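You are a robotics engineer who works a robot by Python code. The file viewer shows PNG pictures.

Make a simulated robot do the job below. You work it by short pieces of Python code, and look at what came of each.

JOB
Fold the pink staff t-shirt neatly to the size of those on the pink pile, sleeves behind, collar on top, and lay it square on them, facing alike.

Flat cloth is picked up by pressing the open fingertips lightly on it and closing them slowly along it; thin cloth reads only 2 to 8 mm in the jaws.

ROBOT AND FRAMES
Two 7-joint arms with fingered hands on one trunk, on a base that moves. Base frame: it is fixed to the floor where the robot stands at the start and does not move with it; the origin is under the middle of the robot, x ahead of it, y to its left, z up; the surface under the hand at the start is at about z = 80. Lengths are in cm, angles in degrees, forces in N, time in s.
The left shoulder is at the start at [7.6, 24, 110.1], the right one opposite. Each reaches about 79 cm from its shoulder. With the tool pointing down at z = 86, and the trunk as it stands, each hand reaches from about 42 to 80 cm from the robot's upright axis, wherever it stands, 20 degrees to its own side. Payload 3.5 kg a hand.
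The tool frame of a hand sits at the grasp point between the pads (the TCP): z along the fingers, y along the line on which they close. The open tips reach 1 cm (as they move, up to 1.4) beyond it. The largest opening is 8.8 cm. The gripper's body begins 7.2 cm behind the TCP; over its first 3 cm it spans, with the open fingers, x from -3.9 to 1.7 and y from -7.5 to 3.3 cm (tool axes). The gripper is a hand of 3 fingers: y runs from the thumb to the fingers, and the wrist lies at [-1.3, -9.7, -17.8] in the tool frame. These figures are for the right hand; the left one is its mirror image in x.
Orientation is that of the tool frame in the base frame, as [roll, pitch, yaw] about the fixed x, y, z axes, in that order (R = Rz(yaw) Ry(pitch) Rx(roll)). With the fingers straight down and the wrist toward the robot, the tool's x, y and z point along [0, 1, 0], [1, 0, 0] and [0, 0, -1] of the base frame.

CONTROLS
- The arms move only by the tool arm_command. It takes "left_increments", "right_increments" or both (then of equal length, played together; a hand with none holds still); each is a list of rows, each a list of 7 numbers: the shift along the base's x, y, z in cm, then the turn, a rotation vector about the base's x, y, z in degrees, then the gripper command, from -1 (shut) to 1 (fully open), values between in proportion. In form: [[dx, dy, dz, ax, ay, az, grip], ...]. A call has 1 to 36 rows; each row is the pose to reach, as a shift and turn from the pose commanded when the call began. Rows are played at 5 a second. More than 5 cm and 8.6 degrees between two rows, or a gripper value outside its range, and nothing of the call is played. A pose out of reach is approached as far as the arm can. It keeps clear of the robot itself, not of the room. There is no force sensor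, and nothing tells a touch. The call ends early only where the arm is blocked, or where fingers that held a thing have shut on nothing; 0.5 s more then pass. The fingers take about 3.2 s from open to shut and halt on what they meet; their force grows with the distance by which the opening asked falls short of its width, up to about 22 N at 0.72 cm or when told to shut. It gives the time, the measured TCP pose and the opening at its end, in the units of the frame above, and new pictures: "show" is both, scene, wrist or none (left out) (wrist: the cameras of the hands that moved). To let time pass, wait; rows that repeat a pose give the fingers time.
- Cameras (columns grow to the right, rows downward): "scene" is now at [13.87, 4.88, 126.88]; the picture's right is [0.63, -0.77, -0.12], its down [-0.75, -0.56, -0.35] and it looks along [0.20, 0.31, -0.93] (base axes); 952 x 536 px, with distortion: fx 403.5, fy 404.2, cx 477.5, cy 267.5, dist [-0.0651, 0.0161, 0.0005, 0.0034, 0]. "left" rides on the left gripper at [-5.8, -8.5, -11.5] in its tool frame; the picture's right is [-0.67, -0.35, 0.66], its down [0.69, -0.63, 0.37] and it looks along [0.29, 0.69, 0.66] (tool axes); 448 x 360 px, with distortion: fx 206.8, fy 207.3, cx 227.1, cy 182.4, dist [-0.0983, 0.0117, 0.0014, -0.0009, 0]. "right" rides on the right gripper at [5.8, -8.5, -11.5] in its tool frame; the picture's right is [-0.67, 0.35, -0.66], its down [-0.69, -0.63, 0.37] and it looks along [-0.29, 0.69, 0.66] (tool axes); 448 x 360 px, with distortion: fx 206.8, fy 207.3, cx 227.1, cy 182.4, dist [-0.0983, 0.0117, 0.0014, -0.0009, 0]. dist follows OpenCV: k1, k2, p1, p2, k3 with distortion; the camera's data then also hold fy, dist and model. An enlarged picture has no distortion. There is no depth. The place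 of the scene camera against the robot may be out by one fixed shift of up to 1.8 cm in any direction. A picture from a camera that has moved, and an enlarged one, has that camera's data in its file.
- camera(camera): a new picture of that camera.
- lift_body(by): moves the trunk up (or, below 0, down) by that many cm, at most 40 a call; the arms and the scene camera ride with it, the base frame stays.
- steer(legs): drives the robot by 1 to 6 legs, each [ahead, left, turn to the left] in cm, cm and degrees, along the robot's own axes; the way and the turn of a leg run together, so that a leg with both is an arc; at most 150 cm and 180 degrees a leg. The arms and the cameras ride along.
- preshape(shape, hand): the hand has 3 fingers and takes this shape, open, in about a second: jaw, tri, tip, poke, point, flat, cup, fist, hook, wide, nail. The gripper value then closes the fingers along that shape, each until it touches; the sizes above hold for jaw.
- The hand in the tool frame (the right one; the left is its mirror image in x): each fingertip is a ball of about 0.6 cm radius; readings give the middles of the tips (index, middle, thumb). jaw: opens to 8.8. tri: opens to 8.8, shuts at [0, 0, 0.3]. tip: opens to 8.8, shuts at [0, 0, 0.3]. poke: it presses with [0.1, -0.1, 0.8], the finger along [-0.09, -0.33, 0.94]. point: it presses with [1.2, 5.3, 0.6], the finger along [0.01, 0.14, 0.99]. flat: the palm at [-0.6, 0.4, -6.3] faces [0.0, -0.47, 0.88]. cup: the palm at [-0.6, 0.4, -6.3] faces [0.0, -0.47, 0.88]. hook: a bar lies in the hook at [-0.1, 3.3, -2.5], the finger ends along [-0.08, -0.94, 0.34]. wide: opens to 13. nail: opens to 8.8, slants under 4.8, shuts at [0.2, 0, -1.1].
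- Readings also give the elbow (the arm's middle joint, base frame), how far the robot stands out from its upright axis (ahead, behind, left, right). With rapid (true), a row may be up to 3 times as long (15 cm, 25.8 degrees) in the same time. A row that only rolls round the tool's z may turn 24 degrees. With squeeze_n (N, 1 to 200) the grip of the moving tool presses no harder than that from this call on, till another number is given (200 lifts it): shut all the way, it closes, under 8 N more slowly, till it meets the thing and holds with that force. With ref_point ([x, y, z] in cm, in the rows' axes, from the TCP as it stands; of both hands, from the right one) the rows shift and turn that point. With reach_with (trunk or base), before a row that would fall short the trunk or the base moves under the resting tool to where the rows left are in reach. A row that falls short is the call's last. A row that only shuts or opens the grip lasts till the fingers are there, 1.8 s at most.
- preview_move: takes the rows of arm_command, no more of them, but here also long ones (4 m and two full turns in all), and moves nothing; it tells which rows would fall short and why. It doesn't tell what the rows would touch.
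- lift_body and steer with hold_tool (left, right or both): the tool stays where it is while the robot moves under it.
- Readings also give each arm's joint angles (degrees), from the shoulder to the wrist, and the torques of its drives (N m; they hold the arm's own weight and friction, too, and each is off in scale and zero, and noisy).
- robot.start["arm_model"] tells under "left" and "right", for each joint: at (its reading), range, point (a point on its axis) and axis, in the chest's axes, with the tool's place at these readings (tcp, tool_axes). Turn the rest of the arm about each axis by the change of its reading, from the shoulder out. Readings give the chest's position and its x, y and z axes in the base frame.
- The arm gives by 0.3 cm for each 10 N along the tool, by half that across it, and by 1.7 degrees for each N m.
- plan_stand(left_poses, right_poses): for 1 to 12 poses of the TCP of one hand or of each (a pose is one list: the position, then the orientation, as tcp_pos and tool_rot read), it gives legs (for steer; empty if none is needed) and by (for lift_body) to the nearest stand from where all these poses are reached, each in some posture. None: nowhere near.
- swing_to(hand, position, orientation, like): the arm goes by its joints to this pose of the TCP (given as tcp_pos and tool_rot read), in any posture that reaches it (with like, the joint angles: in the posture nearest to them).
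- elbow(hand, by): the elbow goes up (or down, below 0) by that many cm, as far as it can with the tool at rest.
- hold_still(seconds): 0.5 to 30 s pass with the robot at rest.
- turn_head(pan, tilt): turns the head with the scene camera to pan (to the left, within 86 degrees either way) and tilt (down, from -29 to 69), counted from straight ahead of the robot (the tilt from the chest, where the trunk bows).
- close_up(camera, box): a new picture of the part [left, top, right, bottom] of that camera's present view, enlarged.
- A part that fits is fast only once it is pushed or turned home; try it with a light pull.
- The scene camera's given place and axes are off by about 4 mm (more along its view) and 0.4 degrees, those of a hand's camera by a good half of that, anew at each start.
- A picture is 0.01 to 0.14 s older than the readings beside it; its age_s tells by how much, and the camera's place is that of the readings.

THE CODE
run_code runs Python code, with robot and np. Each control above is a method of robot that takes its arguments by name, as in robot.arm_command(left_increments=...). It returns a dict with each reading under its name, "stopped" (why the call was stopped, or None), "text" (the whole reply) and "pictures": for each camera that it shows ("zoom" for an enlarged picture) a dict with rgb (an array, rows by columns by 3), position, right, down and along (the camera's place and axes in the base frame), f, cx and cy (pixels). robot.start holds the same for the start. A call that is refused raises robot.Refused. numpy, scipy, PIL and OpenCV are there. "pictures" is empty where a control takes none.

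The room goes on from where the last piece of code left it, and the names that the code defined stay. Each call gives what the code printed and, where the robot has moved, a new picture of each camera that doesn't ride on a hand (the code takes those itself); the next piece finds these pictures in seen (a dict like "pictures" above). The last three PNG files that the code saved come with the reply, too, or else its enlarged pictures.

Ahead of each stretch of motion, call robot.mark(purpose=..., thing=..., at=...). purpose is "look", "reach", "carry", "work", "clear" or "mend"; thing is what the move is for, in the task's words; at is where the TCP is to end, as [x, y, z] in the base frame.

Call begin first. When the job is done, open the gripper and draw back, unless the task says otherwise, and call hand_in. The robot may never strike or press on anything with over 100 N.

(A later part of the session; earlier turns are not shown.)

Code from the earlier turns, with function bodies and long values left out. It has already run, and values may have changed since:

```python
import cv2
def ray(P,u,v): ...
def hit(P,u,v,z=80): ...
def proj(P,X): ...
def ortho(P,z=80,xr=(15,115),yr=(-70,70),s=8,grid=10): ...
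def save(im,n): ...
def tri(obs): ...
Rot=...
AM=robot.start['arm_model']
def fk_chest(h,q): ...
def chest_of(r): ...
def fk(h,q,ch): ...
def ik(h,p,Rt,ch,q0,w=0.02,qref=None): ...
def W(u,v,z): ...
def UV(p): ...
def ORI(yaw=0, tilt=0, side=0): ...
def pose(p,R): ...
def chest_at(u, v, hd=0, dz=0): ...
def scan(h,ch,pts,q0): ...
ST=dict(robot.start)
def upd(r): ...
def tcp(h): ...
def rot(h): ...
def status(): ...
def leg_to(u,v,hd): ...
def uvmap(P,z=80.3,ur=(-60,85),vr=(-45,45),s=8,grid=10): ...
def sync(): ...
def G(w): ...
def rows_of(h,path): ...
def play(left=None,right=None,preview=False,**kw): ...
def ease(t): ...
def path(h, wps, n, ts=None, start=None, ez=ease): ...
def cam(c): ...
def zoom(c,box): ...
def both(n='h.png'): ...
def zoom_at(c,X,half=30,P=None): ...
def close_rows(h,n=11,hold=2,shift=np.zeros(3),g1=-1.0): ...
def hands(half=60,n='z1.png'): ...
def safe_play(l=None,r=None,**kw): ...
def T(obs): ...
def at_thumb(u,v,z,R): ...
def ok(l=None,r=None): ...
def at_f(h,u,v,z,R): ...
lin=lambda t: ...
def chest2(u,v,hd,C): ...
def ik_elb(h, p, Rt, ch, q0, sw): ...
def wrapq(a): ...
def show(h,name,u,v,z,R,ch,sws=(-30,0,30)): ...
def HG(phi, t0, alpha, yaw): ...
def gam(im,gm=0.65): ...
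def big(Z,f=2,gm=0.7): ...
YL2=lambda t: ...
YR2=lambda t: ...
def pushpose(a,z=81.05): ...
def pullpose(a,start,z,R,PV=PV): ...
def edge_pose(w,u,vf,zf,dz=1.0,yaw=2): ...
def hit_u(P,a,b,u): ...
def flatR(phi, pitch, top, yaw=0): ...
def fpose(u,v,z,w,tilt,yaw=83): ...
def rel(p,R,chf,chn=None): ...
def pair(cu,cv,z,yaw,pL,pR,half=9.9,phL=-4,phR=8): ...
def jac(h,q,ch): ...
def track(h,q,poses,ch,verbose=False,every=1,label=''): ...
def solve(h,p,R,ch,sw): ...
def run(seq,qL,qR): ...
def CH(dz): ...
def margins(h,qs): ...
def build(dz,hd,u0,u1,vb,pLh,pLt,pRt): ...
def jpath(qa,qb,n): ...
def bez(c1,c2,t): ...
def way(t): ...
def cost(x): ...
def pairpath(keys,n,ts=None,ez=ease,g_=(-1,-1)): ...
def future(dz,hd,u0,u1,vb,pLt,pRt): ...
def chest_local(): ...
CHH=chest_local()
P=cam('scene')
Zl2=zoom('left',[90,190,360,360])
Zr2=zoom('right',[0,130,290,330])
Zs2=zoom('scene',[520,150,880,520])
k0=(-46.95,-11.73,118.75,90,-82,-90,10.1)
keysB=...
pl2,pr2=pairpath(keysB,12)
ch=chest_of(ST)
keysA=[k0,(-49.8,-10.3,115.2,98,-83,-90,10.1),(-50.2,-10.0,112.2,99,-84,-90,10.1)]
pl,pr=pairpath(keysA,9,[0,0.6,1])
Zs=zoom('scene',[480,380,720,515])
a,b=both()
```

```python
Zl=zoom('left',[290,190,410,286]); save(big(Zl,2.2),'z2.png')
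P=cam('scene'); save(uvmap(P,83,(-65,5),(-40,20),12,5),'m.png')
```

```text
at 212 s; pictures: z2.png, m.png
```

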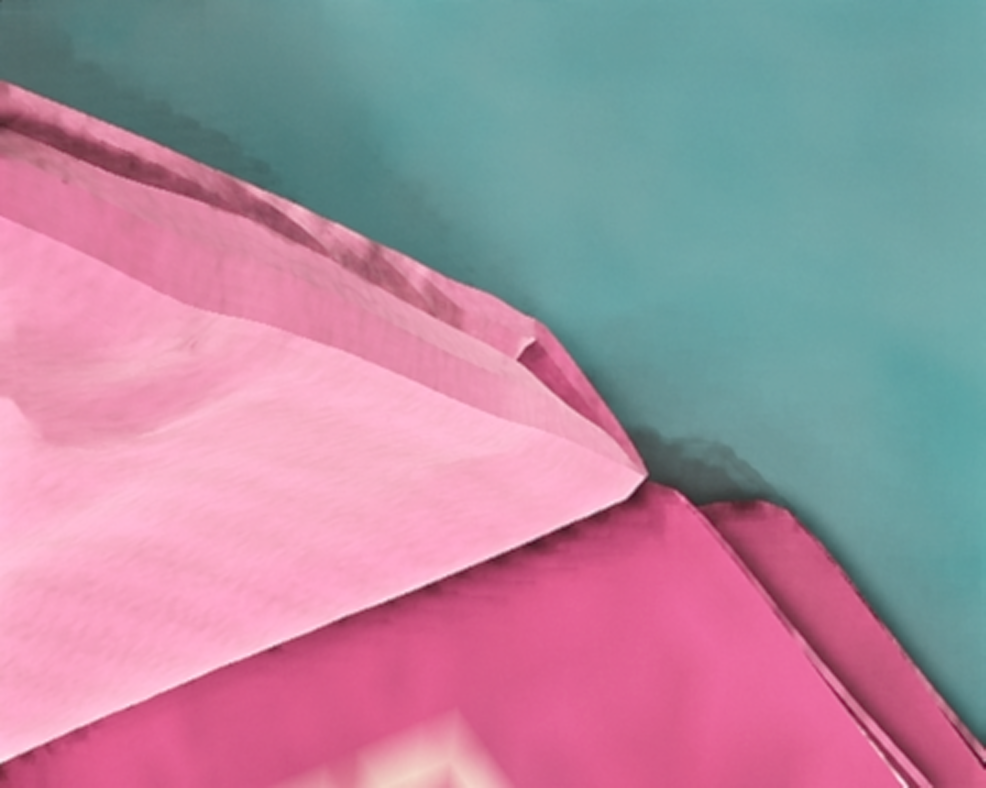

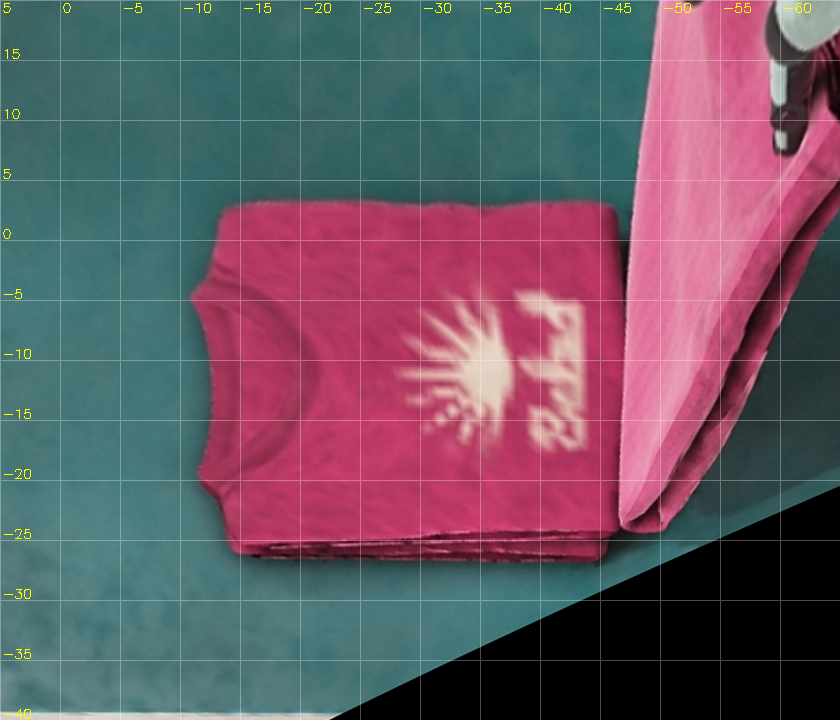

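```python
print('hem corner',T([(Zs,540/1.3,600/1.3),(Zl,646/2.2,476/2.2)]))
print('inner',T([(Zs,671/1.3,572/1.3),(Zl,518/2.2,357/2.2)]))
print('chest corner',T([(Zs,680/1.3,677/1.3),(Zl,536/2.2,320/2.2)]))
print('pile top corner',T([(Zs,515/1.3,615/1.3),(Zl,675/2.2,488/2.2)]))
print('pile lower corner',T([(Zs,450/1.3,678/1.3),(Zl,775/2.2,503/2.2)]))
print('letter corner',T([(Zs,497/1.3,343/1.3),(Zl,458/2.2,712/2.2)]))
for z in (83,84,85): print(z,UV(hit(b,(932-717)/1.6,455/1.6,z)).round(1))
```

```text
hem corner ([-47.0, -23.7], np.float64(82.9), [0.24, 0.24])
inner ([-49.6, -23.6], np.float64(87.4), [0.37, 0.37])
chest corner ([-50.8, -23.9], np.float64(82.8), [0.25, 0.25])
pile top corner ([-46.6, -23.9], np.float64(81.9), [0.27, 0.27])
pile lower corner ([-45.6, -25.2], np.float64(79.3), [0.31, 0.31])
letter corner ([-44.3, -17.3], np.float64(82.5), [0.27, 0.27])
83 [-53.    1.7]
84 [-53.1   1.6]
85 [-53.2   1.5]
at 212 s; pictures: none, as the robot has not moved
```

```python
kA=keysA[-1]
keysB=[kA,(-49.2,-10.1,111.0,99,-85,-91,10.1),(-45,-10.3,110.6,97,-88,-94,10.1),(-39.7,-10.5,108.2,94,-94,-99,10.1),(-35.5,-10.7,105.2,92,-98,-103,10.1)]
pl,pr=pairpath(keysB,15,[0,0.12,0.38,0.72,1]); r=safe_play(pl,pr); status()
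Zs=zoom('scene',[400,290,760,530]); save(big(Zs,1.3),'z1.png')
a,b=both()
```

```text
t 216.6 base uv [-48.4 -61.2] hd 24.8 chest [-13.04, -53.84, 119.33] [0.9617, 0.2564, -0.0968] [-26.6, 18.8]
left uv [-35.95 -20.73] z 105.15 [172.3, -4.0, -7.4] w 0.49 q [86.0, 38.7, -66.2, 95.3, 134.9, -68.7, -28.6] elb [ -5. -42.] 119.3
   tips [[-0.44, 1.02, 0.37], [0.96, 0.99, 0.24], [0.12, -0.45, 0.16]] tq [16.64, 4.27, 6.68, 0.85, 0.47, 0.31, -0.01]
right uv [-35.25  -0.47] z 105.17 [-167.2, -7.9, 170.3] w 0.0 q [77.0, 24.3, -17.3, 50.5, 107.7, -126.8, 8.5] elb [-58. -17.] 114.2
   tips [[0.56, 0.09, 0.25], [-1.06, -0.03, 0.28], [0.19, -1.29, 0.44]] tq [16.38, 4.85, 4.09, 2.49, 0.12, 0.35, -0.01]
at 217 s; pictures: scene, z1.png, h.png
```

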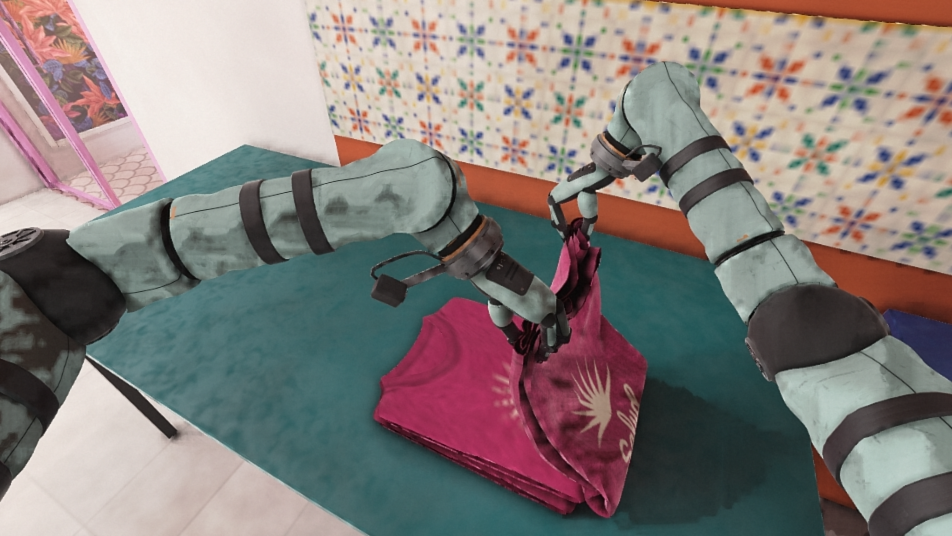

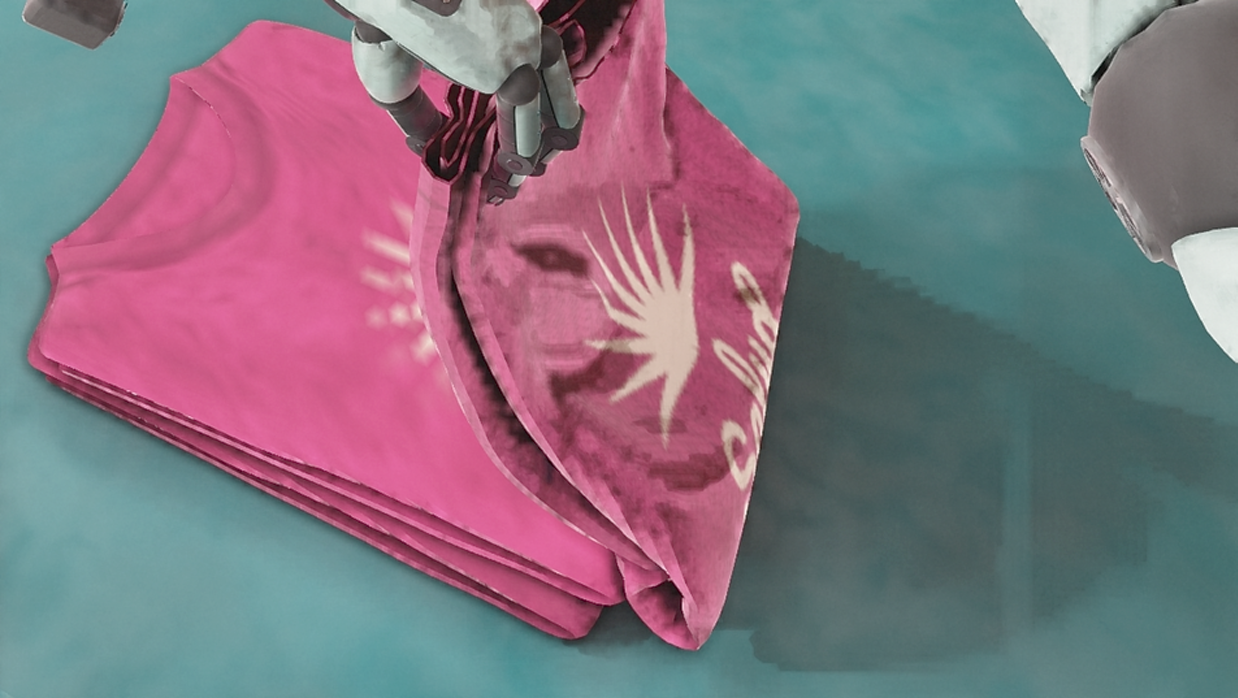

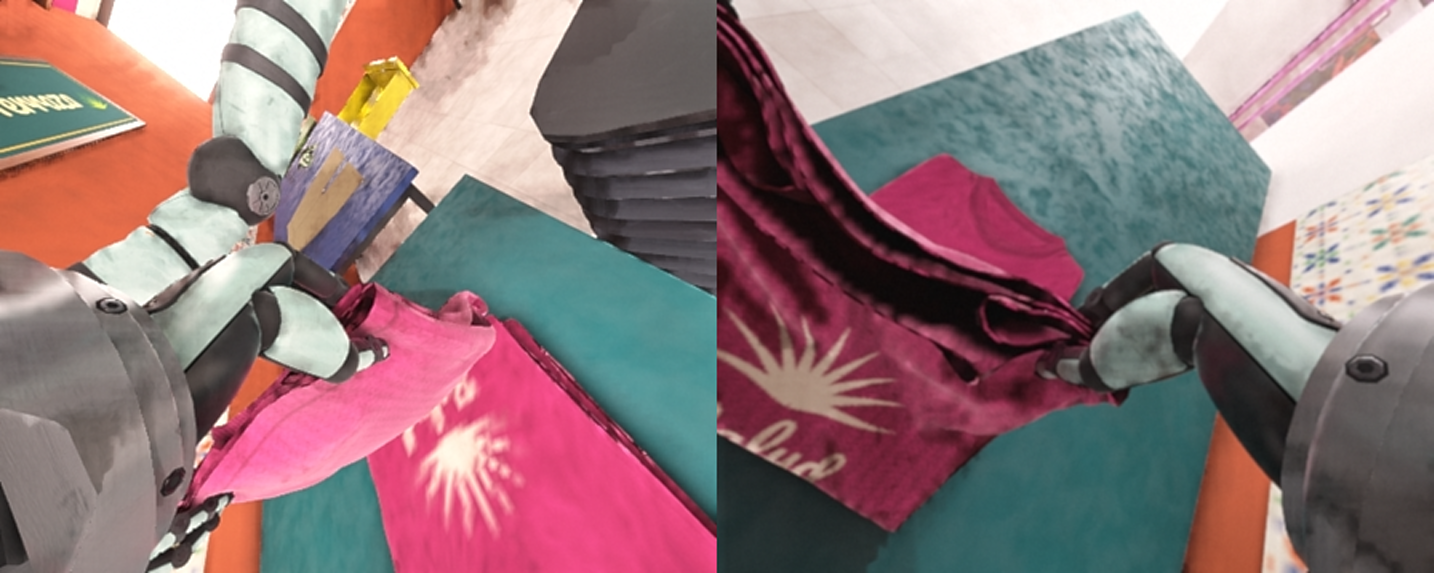

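```python
kB=keysB[-1]
kC=(-27.5,-11.0,99.3,90.5,-108,-112,10.1)
pl,pr=pairpath([kB,kC],8); print(ok(pl,pr))
ch=chest_of(ST)
ql=track('left',ST['left_joint angles'],pl,ch,True,8); qr=track('right',ST['right_joint angles'],pr,ch,True,8)
def sim_stand(u,v,hd,dz,pit=(-130,-130),verbose=True,k=kC,q0=None):
    q0=q0 or (ql[-1],qr[-1])
    A,B=pair(*k); qa,qb=q0
    b0=np.array([-48.4,-61.2,24.8,0]); b1=np.array([u,v,hd,dz])
    for s in np.linspace(0,1,9)[1:]:
        x=b0+(b1-b0)*s; c=chest2(x[0],x[1],x[2],CHH); c=(c[0]+np.array([0,0,x[3]]),c[1])
        qa=track('left',qa,[A],c,verbose and s==1,1,'hold')[-1]; qb=track('right',qb,[B],c,verbose and s==1,1,'hold')[-1]
    keys=[k,(-22,-11.1,93,90,(k[4]+pit[0])/2,(k[5]+pit[1])/2,10.1),(-16.7,-11.2,85.3,90,pit[0],pit[1],10.1),(-10.5,-11.2,85.8,90,pit[0],pit[1],10.1)]
    L,R_=pairpath(keys,9,ez=lambda t:t)
    qa_=track('left',qa,L,c,verbose,3); qb_=track('right',qb,R_,c,verbose,3)
    err=[np.linalg.norm(jac('right',qb_[i],c)[0]-R_[i][0]).round(1) for i in (5,8)]
    print('right err',err)
    return c,L,R_
for st in [(-24,-58,25,0),(-24,-58,25,-8),(-20,-57,20,-8),(-20,-56,28,-8)]:
    print(st); c,L,R_=sim_stand(*st)
```

```text
(False, 'right hand would fall short: row 6, 7, 8 (row 6: the arm is stretched; short by 0.8 cm and 1.0 degrees; the last pose is in reach with the trunk moved by -10.0 cm; with reach_with the robot looks for a place from which the rows are in reach)')
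l  7 [69, 45, -59, 89, 146, -76, -50] marg 17 j 5 elb(ch) [32. 37. -3.] wr(ch) [51. 16. -1.] ez 113.0
r  7 [93, 9, -17, 11, 80, -106, -12] marg 8 j 4 elb(ch) [ 35. -17.   4.] wr(ch) [ 63. -11.   7.] ez 120.0
(-24, -58, 25, 0)
l hold 0 [81, 20, -72, 96, 115, -47, -24] marg 43 j 2 elb(ch) [36. 24. -2.] wr(ch) [38. -5. -2.] ez 113.0
r hold 0 [118, 16, -21, -61, 82, -85, -73] marg -63 j 4 elb(ch) [ 31. -17.  18.] wr(ch) [ 52. -31.   5.] ez 134.0
l  2 [61, 25, -65, 93, 126, -52, -50] marg 38 j 5 elb(ch) [ 33.  29. -12.] wr(ch) [ 43.   2. -11.] ez 104.0
l  5 [46, 23, -56, 77, 143, -67, -74] marg 21 j 5 elb(ch) [ 28.  30. -19.] wr(ch) [ 47.   9. -22.] ez 98.0
l  8 [46, 28, -53, 75, 150, -76, -75] marg 14 j 5 elb(ch) [ 28.  33. -17.] wr(ch) [ 49.  14. -21.] ez 99.0
r  2 [109, 6, -22, -49, 79, -81, -59] marg -51 j 4 elb(ch) [ 33. -13.  12.] wr(ch) [ 57. -23.  -1.] ez 128.0
r  5 [92, 1, -27, -22, 72, -87, -35] marg -24 j 4 elb(ch) [ 34. -13.   2.] wr(ch) [ 61. -15.  -8.] ez 118.0
r  8 [78, 5, -26, 16, 73, -107, -7] marg 13 j 4 elb(ch) [ 35. -17.  -4.] wr(ch) [ 62. -10.  -7.] ez 112.0
right err [np.float64(0.0), np.float64(0.8)]
(-24, -58, 25, -8)
l hold 0 [91, 24, -68, 98, 123, -50, -19] marg 40 j 5 elb(ch) [36. 24.  3.] wr(ch) [38. -5.  6.] ez 111.0
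r hold 0 [63, 47, -19, 82, 142, -152, 39] marg 12 j 6 elb(ch) [ 31. -40.  -4.] wr(ch) [ 52. -31.  13.] ez 104.0
l  2 [70, 29, -63, 100, 128, -51, -40] marg 35 j 5 elb(ch) [34. 30. -6.] wr(ch) [42.  2. -3.] ez 101.0
l  5 [51, 28, -55, 90, 141, -62, -63] marg 22 j 5 elb(ch) [ 30.  32. -15.] wr(ch) [ 46.   9. -14.] ez 93.0
l  8 [50, 35, -51, 88, 150, -71, -65] marg 14 j 5 elb(ch) [ 29.  35. -14.] wr(ch) [ 48.  14. -13.] ez 94.0
r  2 [65, 34, -23, 73, 128, -154, 39] marg 9 j 6 elb(ch) [ 33. -34.  -6.] wr(ch) [ 56. -23.   7.] ez 102.0
r  5 [66, 16, -19, 54, 97, -147, 25] marg 17 j 6 elb(ch) [ 34. -25.  -9.] wr(ch) [ 60. -15.  -0.] ez 99.0
r  8 [81, 8, -22, 27, 82, -126, 7] marg 24 j 4 elb(ch) [ 35. -19.  -2.] wr(ch) [63. -9.  0.] ez 105.0
right err [np.float64(0.0), np.float64(0.0)]
(-20, -57, 20, -8)
l hold 0 [93, 24, -71, 102, 114, -44, -9] marg 41 j 4 elb(ch) [36. 24.  5.] wr(ch) [36. -5.  6.] ez 112.0
r hold 0 [64, 46, -20, 82, 144, -153, 37] marg 10 j 6 elb(ch) [ 31. -40.  -4.] wr(ch) [ 52. -29.  13.] ez 104.0
l  2 [71, 31, -66, 106, 117, -42, -31] marg 38 j 4 elb(ch) [34. 31. -6.] wr(ch) [39.  2. -3.] ez 102.0
l  5 [48, 31, -56, 98, 133, -52, -60] marg 30 j 5 elb(ch) [ 29.  34. -16.] wr(ch) [ 43.   9. -14.] ez 93.0
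l  8 [46, 38, -51, 98, 142, -60, -63] marg 21 j 5 elb(ch) [ 27.  38. -15.] wr(ch) [ 45.  15. -14.] ez 94.0
r  2 [65, 33, -24, 75, 130, -155, 38] marg 8 j 6 elb(ch) [ 33. -34.  -6.] wr(ch) [ 55. -21.   7.] ez 101.0
r  5 [65, 15, -20, 58, 100, -151, 27] marg 12 j 6 elb(ch) [ 34. -25.  -9.] wr(ch) [ 59. -13.  -1.] ez 98.0
r  8 [76, 7, -21, 38, 86, -135, 13] marg 29 j 6 elb(ch) [ 35. -19.  -5.] wr(ch) [61. -7.  0.] ez 103.0
right err [np.float64(0.0), np.float64(0.0)]
(-20, -56, 28, -8)
l hold 0 [95, 16, -70, 97, 119, -47, -15] marg 38 j 2 elb(ch) [36. 19.  4.] wr(ch) [ 34. -10.   5.] ez 112.0
r hold 0 [130, 23, -27, -72, 79, -91, -75] marg -74 j 4 elb(ch) [ 27. -19.  24.] wr(ch) [ 46. -36.  12.] ez 133.0
l  2 [73, 22, -66, 100, 122, -46, -35] marg 42 j 5 elb(ch) [35. 26. -6.] wr(ch) [38. -3. -4.] ez 102.0
l  5 [52, 23, -59, 92, 135, -57, -61] marg 28 j 5 elb(ch) [ 30.  30. -16.] wr(ch) [ 43.   4. -14.] ez 93.0
l  8 [51, 30, -55, 92, 143, -65, -63] marg 20 j 5 elb(ch) [ 30.  33. -15.] wr(ch) [ 46.   9. -14.] ez 93.0
r  2 [122, 11, -25, -67, 78, -85, -67] marg -68 j 4 elb(ch) [ 29. -14.  19.] wr(ch) [ 51. -28.   7.] ez 127.0
r  5 [110, 1, -25, -53, 75, -82, -52] marg -55 j 4 elb(ch) [ 32. -11.  12.] wr(ch) [ 55. -21.  -1.] ez 120.0
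r  8 [108, 0, -24, -40, 74, -89, -37] marg -41 j 4 elb(ch) [ 32. -10.  10.] wr(ch) [ 58. -15.  -0.] ez 118.0
right err [np.float64(0.0), np.float64(0.0)]
at 217 s; pictures: scene
```

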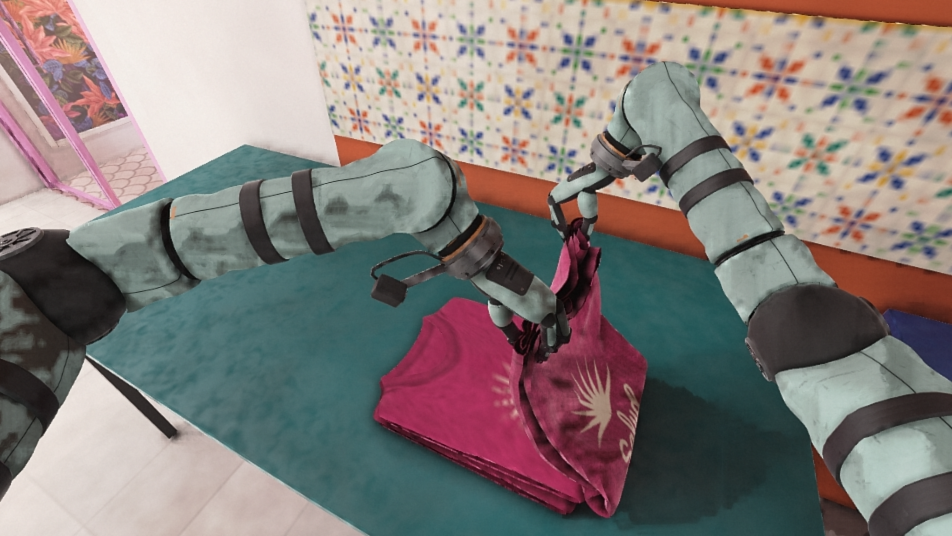

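```python
print({k:v for k,v in ST.items() if 'stand' in k or 'out' in k})
q0=(np.array(ST['left_joint angles']),np.array(ST['right_joint angles']))
def sim2(u,v,hd,dz,pit=(-130,-130),verbose=True):
    A,B=pair(*kB); qa,qb=q0
    b0=np.array([-48.4,-61.2,24.8,0]); b1=np.array([u,v,hd,dz])
    for s in np.linspace(0,1,9)[1:]:
        x=b0+(b1-b0)*s; c=chest2(x[0],x[1],x[2],CHH); c=(c[0]+np.array([0,0,x[3]]),c[1])
        qa=track('left',qa,[A],c,verbose and s==1,1,'hold')[-1]; qb=track('right',qb,[B],c,verbose and s==1,1,'hold')[-1]
    keys=[kB,(-27.5,-11,99.3,90.5,-110,-114,10.1),(-16.7,-11.2,85.3,90,pit[0],pit[1],10.1),(-10.5,-11.2,85.8,90,pit[0],pit[1],10.1)]
    L,R_=pairpath(keys,9,ez=lambda t:t)
    qa_=track('left',qa,L,c,verbose,3); qb_=track('right',qb,R_,c,verbose,3)
    # real previews, posed relative to the future chest
    LL=[rel(p,R,c)+(g,) for p,R,g in [A+(-1,)]+L]; RR=[rel(p,R,c)+(g,) for p,R,g in [B+(-1,)]+R_]
    print(ok(LL,RR))
for st in [(-24,-58,25,0),(-24,-58,25,-6),(-24,-58,20,-6),(-27,-57,22,-6)]:
    print(st); sim2(*st)
```

```text
{'stands out': [67.0, 25.0, 38.0, 35.0], "left joints allow a turn about the tool's z of": [60.0, -170.0], "right joints allow a turn about the tool's z of": [140.0, -20.0], 'left hand out of reach, approached as far as the arm can': 'row 11 (row 11: joint 4 at its end (1 is at the shoulder); short by 0.8 cm and 0.0 degrees)'}
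(-24, -58, 25, 0)
l hold 0 [102, 7, -74, 85, 117, -52, -7] marg 30 j 2 elb(ch) [34. 14.  6.] wr(ch) [ 33. -15.   6.] ez 122.0
r hold 0 [49, 58, -9, 87, 141, -138, 18] marg 23 j 5 elb(ch) [ 25. -46.  -6.] wr(ch) [ 48. -40.  10.] ez 111.0
l  2 [79, 21, -71, 96, 116, -47, -26] marg 43 j 2 elb(ch) [36. 24. -3.] wr(ch) [39. -5. -3.] ez 113.0
l  5 [45, 23, -56, 77, 143, -67, -74] marg 21 j 5 elb(ch) [ 28.  30. -19.] wr(ch) [ 47.   9. -22.] ez 98.0
l  8 [45, 28, -53, 75, 150, -76, -75] marg 14 j 5 elb(ch) [ 28.  33. -17.] wr(ch) [ 49.  14. -21.] ez 99.0
r  2 [55, 45, -21, 83, 125, -139, 25] marg 25 j 6 elb(ch) [ 29. -40.  -8.] wr(ch) [ 53. -30.   5.] ez 108.0
r  5 [65, 17, -31, 44, 86, -121, 6] marg 39 j 2 elb(ch) [ 34. -25. -10.] wr(ch) [ 61. -15.  -8.] ez 106.0
r  8 [82, 4, -33, 9, 78, -102, -11] marg 6 j 4 elb(ch) [ 35. -16.  -3.] wr(ch) [ 63. -10.  -7.] ez 113.0
(False, 'right hand would fall short: row 10 (row 10: the arm is stretched; short by 1.5 cm and 0.0 degrees; the last pose is in reach with the trunk moved by -10.0 cm; with reach_with the robot looks for a place from which the rows are in reach)')
(-24, -58, 25, -6)
l hold 0 [108, 9, -70, 84, 125, -56, -6] marg 32 j 2 elb(ch) [33. 14. 10.] wr(ch) [ 33. -15.  12.] ez 120.0
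r hold 0 [58, 63, -14, 84, 150, -142, 23] marg 13 j 5 elb(ch) [ 25. -47.  -2.] wr(ch) [ 47. -40.  16.] ez 109.0
l  2 [86, 23, -68, 98, 121, -49, -21] marg 43 j 5 elb(ch) [36. 24.  1.] wr(ch) [38. -5.  3.] ez 111.0
l  5 [49, 27, -55, 87, 141, -64, -65] marg 22 j 5 elb(ch) [ 29.  32. -16.] wr(ch) [ 46.   9. -16.] ez 94.0
l  8 [48, 33, -51, 85, 149, -72, -67] marg 14 j 5 elb(ch) [ 29.  35. -15.] wr(ch) [ 49.  14. -15.] ez 95.0
r  2 [63, 50, -25, 82, 136, -142, 31] marg 22 j 6 elb(ch) [ 30. -41.  -3.] wr(ch) [ 52. -30.  11.] ez 107.0
r  5 [68, 21, -32, 52, 100, -133, 18] marg 30 j 6 elb(ch) [ 35. -27.  -8.] wr(ch) [ 60. -15.  -2.] ez 102.0
r  8 [82, 9, -34, 22, 89, -118, 2] marg 20 j 4 elb(ch) [ 35. -18.  -2.] wr(ch) [63. -9. -2.] ez 108.0
(True, 'every row is in reach')
(-24, -58, 20, -6)
l hold 0 [107, 15, -71, 89, 122, -54, -1] marg 38 j 2 elb(ch) [34. 17. 11.] wr(ch) [ 34. -12.  12.] ez 120.0
r hold 0 [65, 55, -19, 79, 148, -144, 22] marg 15 j 5 elb(ch) [ 29. -43.  -1.] wr(ch) [ 51. -36.  16.] ez 109.0
l  2 [85, 29, -68, 104, 117, -46, -17] marg 40 j 4 elb(ch) [36. 27.  1.] wr(ch) [38. -1.  3.] ez 111.0
l  5 [46, 33, -53, 93, 140, -60, -66] marg 24 j 5 elb(ch) [ 28.  35. -16.] wr(ch) [ 45.  12. -16.] ez 94.0
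l  8 [44, 39, -49, 91, 148, -68, -67] marg 15 j 5 elb(ch) [ 27.  38. -15.] wr(ch) [ 47.  18. -15.] ez 95.0
r  2 [69, 42, -27, 75, 133, -143, 28] marg 20 j 6 elb(ch) [ 33. -37.  -3.] wr(ch) [ 55. -25.  11.] ez 107.0
r  5 [75, 13, -33, 38, 93, -126, 8] marg 35 j 2 elb(ch) [ 35. -22.  -5.] wr(ch) [ 61. -10.  -2.] ez 104.0
r  8 [85, 2, -30, 16, 80, -113, -3] marg 13 j 4 elb(ch) [ 35. -15.  -1.] wr(ch) [62. -5. -2.] ez 109.0
(False, 'right hand would fall short: row 9, 10 (row 9: the arm is stretched; short by 1.2 cm and 0.0 degrees; the last pose is in reach with the trunk moved by -15.0 cm; with reach_with the robot looks for a place from which the rows are in reach)')
(-27, -57, 22, -6)
l hold 0 [106, 19, -71, 94, 122, -55, -2] marg 41 j 2 elb(ch) [35. 19. 11.] wr(ch) [ 33. -10.  12.] ez 120.0
r hold 0 [64, 55, -18, 83, 147, -141, 26] marg 17 j 5 elb(ch) [ 29. -43.  -2.] wr(ch) [ 50. -35.  16.] ez 109.0
l  2 [83, 32, -67, 106, 120, -49, -20] marg 37 j 4 elb(ch) [36. 29.  1.] wr(ch) [39.  1.  3.] ez 111.0
l  5 [45, 35, -52, 92, 144, -64, -67] marg 20 j 5 elb(ch) [ 27.  36. -16.] wr(ch) [ 46.  14. -16.] ez 95.0
l  8 [45, 41, -49, 89, 152, -73, -68] marg 11 j 5 elb(ch) [ 27.  39. -15.] wr(ch) [ 48.  20. -15.] ez 96.0
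r  2 [68, 42, -28, 78, 133, -141, 32] marg 22 j 6 elb(ch) [ 33. -37.  -3.] wr(ch) [ 54. -24.  11.] ez 107.0
r  5 [75, 12, -34, 38, 94, -125, 11] marg 34 j 2 elb(ch) [ 35. -21.  -5.] wr(ch) [61. -9. -2.] ez 105.0
r  8 [71, 11, -30, 52, 85, -132, 23] marg 32 j 6 elb(ch) [ 35. -22.  -7.] wr(ch) [58. -6. -1.] ez 102.0
(False, 'right hand would fall short: row 9, 10 (row 9: the arm is stretched; short by 1.7 cm and 0.0 degrees; the last pose is in reach with the trunk moved by -5.0 cm; with reach_with the robot looks for a place from which the rows are in reach)')
at 217 s; pictures: scene
```

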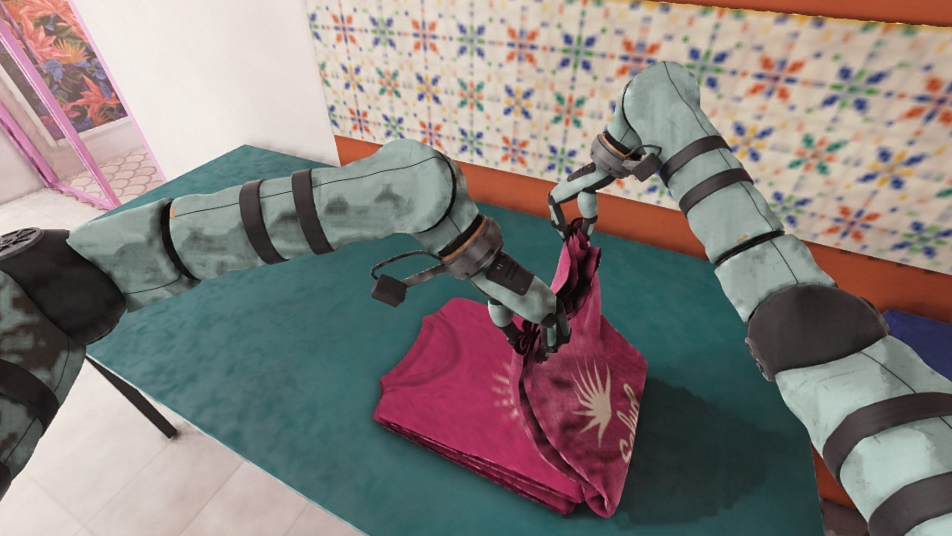

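```python
Zb=zoom('left',[300,0,448,200]); im=big(Zb,2.2,0.5).copy()
# draw candidate vertical lines fixed to the base at table height
x,y,hd_=ST['robot x, y, heading']; Rz=Rot.from_euler('z',hd_,degrees=True).as_matrix()
def B2W(p): return np.array([x,y,0])+Rz@np.array(p)
for (ax,ay) in [(10,-10),(10,-15),(15,-10),(15,-15),(5,-15),(5,-10)]:
    pts=[proj(Zb,B2W([ax,ay,z])) for z in (60,80,100)]
    pts=[(int(float(p[0])*2.2),int(float(p[1])*2.2)) for p in pts]
    cv2.line(im,pts[0],pts[2],(255,255,0),1); cv2.circle(im,pts[1],4,(255,0,0),-1); cv2.putText(im,f'{ax},{ay}',pts[1],0,0.5,(255,0,0),1)
save(im,'z2.png')
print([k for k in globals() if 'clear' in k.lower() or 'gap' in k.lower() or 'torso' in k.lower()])
```

```text
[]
at 217 s; pictures: z2.png
```

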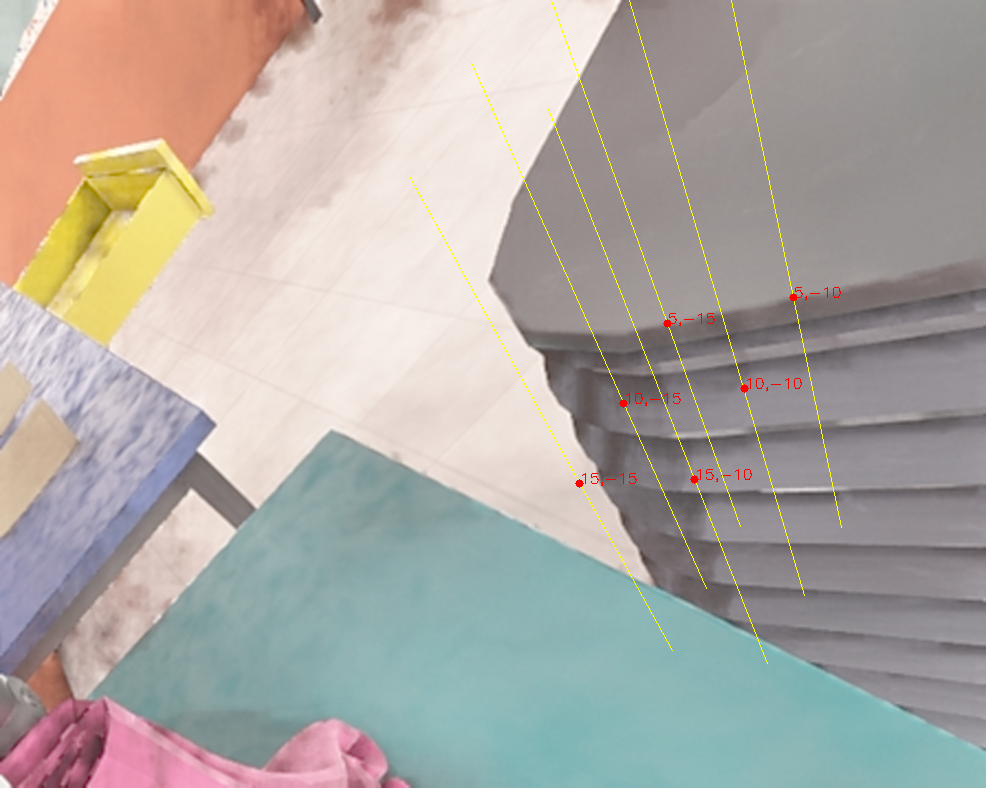

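```python
def cam_at(Pn,h,p,eul):
    R1=Rot.from_euler('xyz',eul,degrees=True); M=(R1*rot(h).inv()).as_matrix()
    Q=dict(Pn); Q['position']=p+M@(np.array(Pn['position'])-tcp(h))
    for k in ('right','down','along'): Q[k]=M@np.array(Pn[k])
    return Q
a209=cam_at(a,'left',W(-47.0,-21.81,118.69),[-171.8,-4.0,-10.3])
a212=cam_at(a,'left',W(-51.8,-19.9,112.19),[-173.8,-4.0,-1.6])
def W2B(X): return (Rz.T@(np.array(X)-np.array([x,y,0]))).round(1)
X,e=tri([(a209,577/1.6,195/1.6),(a,531/1.6,110/1.6)]); print('waist corner',W2B(X),e)
# silhouettes as lines in the floor plane
for n,Pc,pts in (('209',a209,[(582,230),(588,270)]),('212',a212,[(690,180),(652,272)]),('now',a,[(552,150),(598,238)])):
    o=W2B(Pc['position'])
    for px,py in pts:
        w=Rz.T@ray(Pc,px/1.6,py/1.6); print(n,o,[ (xx,round(o[1]+w[1]*(xx-o[0])/w[0],1),round(o[2]+w[2]*(xx-o[0])/w[0])) for xx in (8,12,16)])
```

```text
waist corner [ 14.4 -14.5  94.2] [0.1377809272380142, 0.13778092723800545]
209 [ 33.1  -6.3 130.9] [(8, np.float64(-17.3), 67), (12, np.float64(-15.5), 78), (16, np.float64(-13.8), 88)]
209 [ 33.1  -6.3 130.9] [(8, np.float64(-16.9), 40), (12, np.float64(-15.2), 55), (16, np.float64(-13.5), 69)]
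212 [ 31.7 -11.6 124.1] [(8, np.float64(-16.5), 83), (12, np.float64(-15.7), 90), (16, np.float64(-14.8), 97)]
212 [ 31.7 -11.6 124.1] [(8, np.float64(-16.9), 49), (12, np.float64(-16.0), 62), (16, np.float64(-15.1), 74)]
now [ 39.7   6.  115. ] [(8, np.float64(-19.5), 81), (12, np.float64(-16.3), 86), (16, np.float64(-13.0), 90)]
now [ 39.7   6.  115. ] [(8, np.float64(-19.5), 56), (12, np.float64(-16.2), 63), (16, np.float64(-13.0), 71)]
at 217 s; pictures: none, as the robot has not moved
```

```python
for st in [(-20,-59.2,25,-6),(-18,-59.2,25,-6),(-20,-59.3,27,-7),(-16,-59.0,23,-6)]:
    print(st); sim2(*st)
```

```text
(-20, -59.2, 25, -6)
l hold 0 [111, 1, -69, 73, 126, -57, -8] marg 24 j 2 elb(ch) [32. 10. 10.] wr(ch) [ 32. -19.  11.] ez 120.0
r hold 0 [56, 67, -12, 80, 153, -144, 19] marg 10 j 5 elb(ch) [ 24. -48.  -1.] wr(ch) [ 47. -45.  16.] ez 110.0
l  2 [89, 16, -69, 91, 120, -48, -21] marg 38 j 2 elb(ch) [36. 20.  1.] wr(ch) [38. -9.  3.] ez 111.0
l  5 [51, 21, -56, 84, 137, -61, -65] marg 26 j 5 elb(ch) [ 30.  29. -16.] wr(ch) [ 46.   5. -16.] ez 94.0
l  8 [50, 28, -53, 84, 145, -68, -66] marg 19 j 5 elb(ch) [ 30.  32. -16.] wr(ch) [ 48.  10. -15.] ez 95.0
r  2 [61, 54, -23, 82, 139, -143, 27] marg 20 j 6 elb(ch) [ 29. -43.  -3.] wr(ch) [ 52. -34.  11.] ez 107.0
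r  5 [64, 26, -30, 58, 102, -137, 19] marg 26 j 6 elb(ch) [ 34. -30.  -9.] wr(ch) [ 60. -19.  -2.] ez 101.0
r  8 [74, 16, -31, 38, 93, -127, 10] marg 36 j 4 elb(ch) [ 35. -23.  -5.] wr(ch) [ 62. -14.  -2.] ez 105.0
(True, 'every row is in reach')
(-18, -59.2, 25, -6)
l hold 0 [112, -2, -69, 69, 126, -57, -8] marg 20 j 2 elb(ch) [31.  8. 10.] wr(ch) [ 31. -21.  11.] ez 120.0
r hold 0 [54, 69, -11, 80, 155, -145, 17] marg 9 j 5 elb(ch) [ 23. -49.  -1.] wr(ch) [ 46. -46.  16.] ez 110.0
l  2 [91, 13, -69, 89, 118, -47, -20] marg 35 j 2 elb(ch) [36. 18.  2.] wr(ch) [ 37. -11.   3.] ez 111.0
l  5 [52, 19, -57, 84, 135, -58, -64] marg 28 j 5 elb(ch) [ 30.  27. -17.] wr(ch) [ 45.   3. -16.] ez 94.0
l  8 [50, 26, -54, 84, 142, -66, -65] marg 21 j 5 elb(ch) [ 30.  31. -16.] wr(ch) [ 47.   8. -15.] ez 95.0
r  2 [59, 57, -21, 83, 140, -144, 26] marg 20 j 6 elb(ch) [ 27. -44.  -4.] wr(ch) [ 51. -36.  11.] ez 107.0
r  5 [61, 28, -29, 62, 105, -139, 21] marg 24 j 6 elb(ch) [ 33. -32.  -9.] wr(ch) [ 59. -21.  -3.] ez 101.0
r  8 [70, 19, -30, 46, 96, -132, 14] marg 31 j 6 elb(ch) [ 35. -26.  -7.] wr(ch) [ 61. -15.  -2.] ez 103.0
(True, 'every row is in reach')
(-20, -59.3, 27, -7)
l hold 0 [112, -1, -68, 70, 129, -59, -10] marg 22 j 2 elb(ch) [31.  8. 10.] wr(ch) [ 31. -20.  12.] ez 119.0
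r hold 0 [54, 70, -11, 81, 156, -144, 20] marg 8 j 5 elb(ch) [ 22. -49.  -1.] wr(ch) [ 45. -46.  17.] ez 110.0
l  2 [90, 13, -68, 89, 122, -50, -22] marg 36 j 2 elb(ch) [36. 19.  2.] wr(ch) [ 37. -10.   4.] ez 110.0
l  5 [53, 19, -57, 83, 138, -62, -63] marg 25 j 5 elb(ch) [ 31.  27. -16.] wr(ch) [ 46.   3. -15.] ez 93.0
l  8 [52, 26, -53, 82, 145, -70, -64] marg 18 j 5 elb(ch) [ 30.  31. -15.] wr(ch) [ 48.   8. -14.] ez 94.0
r  2 [60, 58, -22, 83, 141, -143, 28] marg 20 j 6 elb(ch) [ 27. -45.  -3.] wr(ch) [ 50. -36.  12.] ez 107.0
r  5 [62, 30, -30, 62, 107, -140, 23] marg 24 j 6 elb(ch) [ 33. -32.  -9.] wr(ch) [ 59. -21.  -2.] ez 100.0
r  8 [71, 20, -30, 45, 98, -132, 16] marg 31 j 6 elb(ch) [ 35. -26.  -6.] wr(ch) [ 62. -16.  -1.] ez 103.0
(True, 'every row is in reach')
(-16, -59.0, 23, -6)
l hold 0 [113, -4, -69, 68, 125, -57, -7] marg 19 j 2 elb(ch) [30.  7. 10.] wr(ch) [ 31. -22.  11.] ez 120.0
r hold 0 [56, 68, -13, 78, 156, -146, 16] marg 8 j 5 elb(ch) [ 23. -48.  -1.] wr(ch) [ 47. -46.  16.] ez 110.0
l  2 [92, 12, -71, 89, 116, -44, -17] marg 35 j 2 elb(ch) [36. 18.  2.] wr(ch) [ 36. -11.   3.] ez 112.0
l  5 [51, 19, -58, 86, 132, -54, -63] marg 31 j 5 elb(ch) [ 30.  28. -17.] wr(ch) [ 44.   2. -16.] ez 94.0
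l  8 [49, 26, -55, 88, 139, -61, -64] marg 24 j 5 elb(ch) [ 29.  32. -16.] wr(ch) [ 46.   8. -16.] ez 94.0
r  2 [59, 56, -22, 82, 141, -145, 25] marg 19 j 6 elb(ch) [ 28. -44.  -3.] wr(ch) [ 51. -36.  11.] ez 107.0
r  5 [61, 28, -29, 63, 105, -140, 20] marg 23 j 6 elb(ch) [ 33. -32. -10.] wr(ch) [ 59. -21.  -3.] ez 100.0
r  8 [69, 19, -29, 49, 97, -134, 15] marg 30 j 6 elb(ch) [ 35. -26.  -7.] wr(ch) [ 61. -15.  -2.] ez 103.0
(False, "left hand would fall short: row 1 (row 1: the arm would meet the robot's body; short by 1.1 cm and 0.0 degrees; another posture of the arm reaches the last pose; with reach_with the robot looks for a place from which the rows are in reach)")
at 217 s; pictures: scene
```

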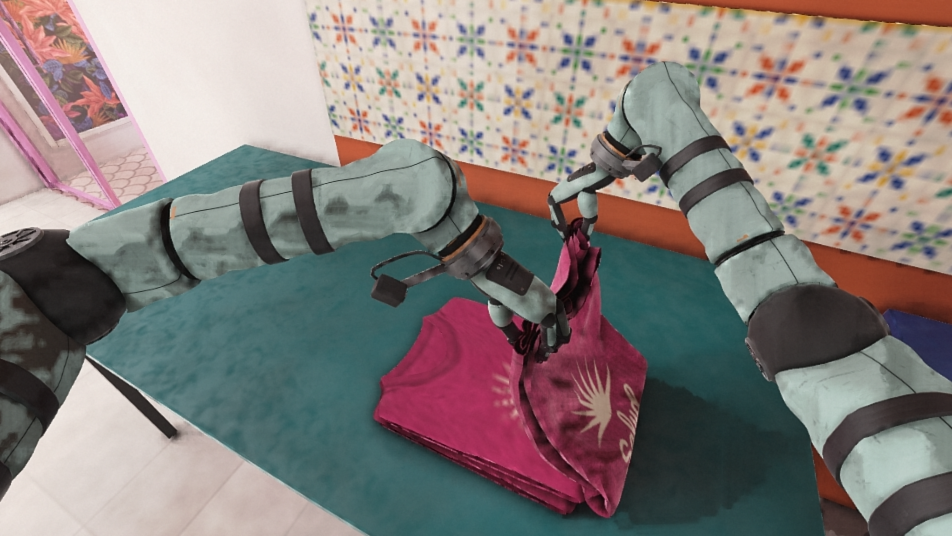

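```python
leg=leg_to(-21,-59.2,25); print(leg)
r=upd(robot.steer(legs=[leg],hold_tool='both')); print(r['text'][:300]); sync(); status()
```

```text
[13.365277852047324, 23.989142153407204, 0.1999999999999993]
t: 222.9
left_tcp_pos: [28.4, -49.07, 105.2]
left_tool_rot: [171.8, -3.7, -7.4]
left_grip_width: 0.49
left_shape: jaw
left_fingertips: [[-0.44, 1.02, 0.37], [0.96, 0.99, 0.24], [0.12, -0.45, 0.16]]
left_joint angles: [104.0, 0.3, -73.6, 76.7, 118.5, -51.5, -8.5]
left_joint torques: [13.71, 5.94, 6.0
t 222.9 base uv [-21.2 -58.4] hd 24.9 chest [-6.26, -27.58, 119.21] [0.9618, 0.2557, -0.0979] [-26.5, 18.9]
left uv [-36.46 -20.64] z 105.2 [171.8, -3.7, -7.4] w 0.49 q [104.0, 0.3, -73.6, 76.7, 118.5, -51.5, -8.5] elb [  2. -33.] 122.1
   tips [[-0.44, 1.02, 0.37], [0.96, 0.99, 0.24], [0.12, -0.45, 0.16]] tq [13.71, 5.94, 6.08, 0.83, 0.21, 0.47, -0.01]
right uv [-35.79  -0.44] z 105.1 [-167.2, -7.9, 170.2] w 0.0 q [46.1, 60.5, -6.0, 84.7, 143.3, -140.4, 14.3] elb [-55. -18.] 110.8
   tips [[0.56, 0.09, 0.25], [-1.06, -0.03, 0.28], [0.19, -1.29, 0.44]] tq [11.19, 9.59, 5.94, 1.23, 0.2, 0.37, 0.02]
at 223 s; pictures: scene
```

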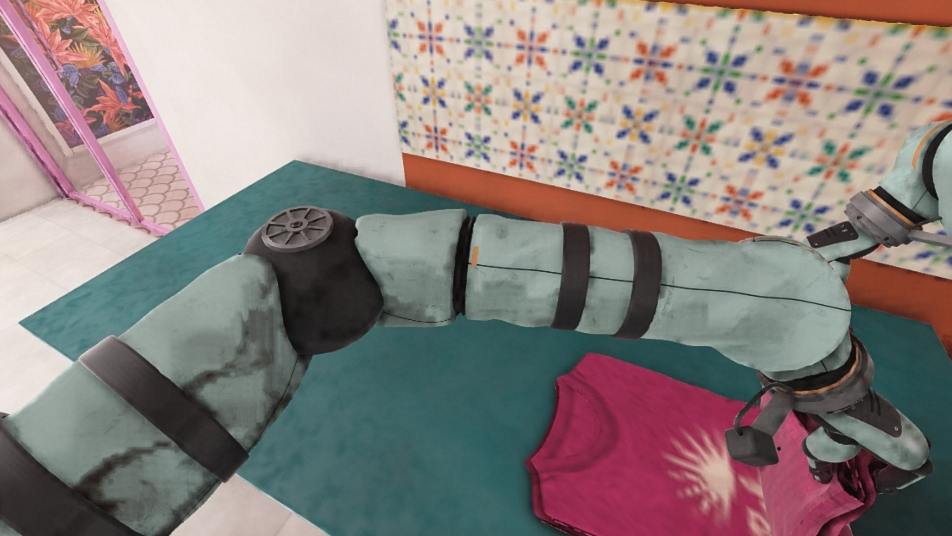

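```python
r=upd(robot.turn_head(pan=-42,tilt=52)); sync()
kB2=(-36.12,-10.54,105.15,91.9,-98.4,-103,10.1)
for pit in (-125,-130,-135,-140):
    keys=[kB2,(-27.5,-11,99.3,90.5,-110,-114,10.1),(-16.5,-11.2,85.3,90,pit,pit,10.1),(-9,-11.2,85.8,90,pit,pit,10.1)]
    L,R_=pairpath(keys,12,ez=lambda t:t); print(pit,ok(L,R_))
ch=chest_of(ST); track('left',ST['left_joint angles'],L,ch,True,4); track('right',ST['right_joint angles'],R_,ch,True,4);
```

```text
-125 (True, 'every row is in reach')
-130 (False, 'right hand would fall short: row 12 (row 12: the arm is stretched; short by 0.8 cm and 0.0 degrees; the last pose is in reach with the trunk moved by -10.0 cm; with reach_with the robot looks for a place from which the rows are in reach)')
-135 (False, 'right hand would fall short: row 11, 12 (row 11: the arm is stretched; short by 1.1 cm and 0.0 degrees; the last pose is in reach with the trunk moved by -15.0 cm; with reach_with the robot looks for a place from which the rows are in reach)')
-140 (False, 'right hand would fall short: row 10, 11, 12 (row 10: the arm is stretched; short by 1.3 cm and 0.0 degrees; the last pose is in reach with the trunk moved by -15.0 cm; with reach_with the robot looks for a place from which the rows are in reach)')
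l  3 [82, 16, -72, 92, 115, -45, -26] marg 38 j 2 elb(ch) [36. 21. -3.] wr(ch) [38. -8. -3.] ez 113.0
l  7 [42, 15, -51, 68, 150, -73, -81] marg 14 j 5 elb(ch) [ 27.  27. -21.] wr(ch) [ 47.   7. -25.] ez 96.0
l  11 [43, 22, -48, 67, 158, -83, -79] marg 6 j 5 elb(ch) [ 27.  30. -19.] wr(ch) [ 50.  14. -25.] ez 97.0
r  3 [53, 48, -19, 83, 127, -140, 23] marg 23 j 6 elb(ch) [ 28. -42.  -8.] wr(ch) [ 52. -33.   5.] ez 108.0
r  7 [68, 15, -35, 36, 86, -125, 7] marg 33 j 4 elb(ch) [ 34. -24.  -8.] wr(ch) [ 62. -15.  -9.] ez 108.0
r  11 [69, 7, -26, 39, 72, -129, 14] marg 30 j 2 elb(ch) [ 34. -20.  -9.] wr(ch) [60. -8. -7.] ez 107.0
at 225 s; pictures: scene
```

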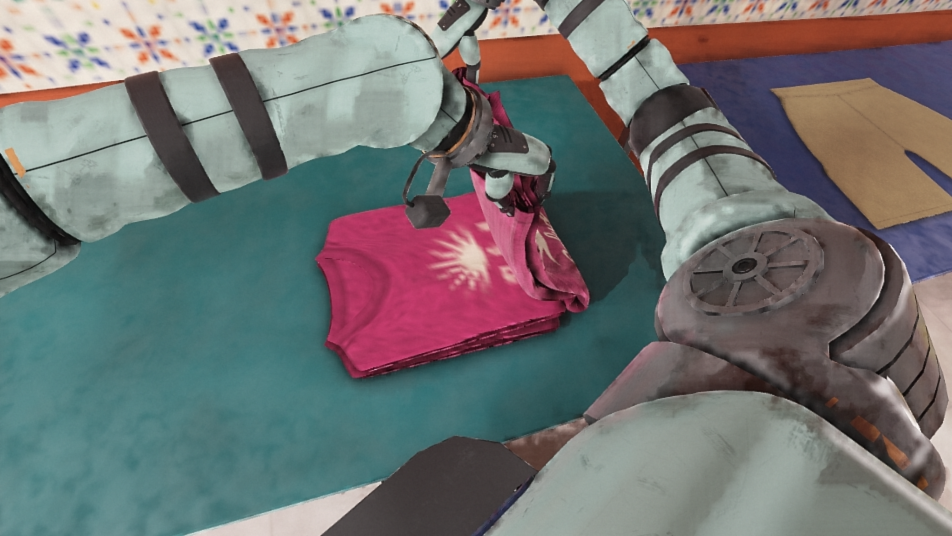

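```python
P=cam('scene'); print(UV(P['position']).round(1),P['position'][2])
Zs=zoom('scene',[470,210,640,340]); save(big(Zs,1.3),'z1.png')
save(uvmap(P,83,(-60,0),(-35,12),16,5),'m.png')
a,b=both()
```

```text
[-22.3 -46.7] 137.25
at 225 s; pictures: z1.png, m.png, h.png
```

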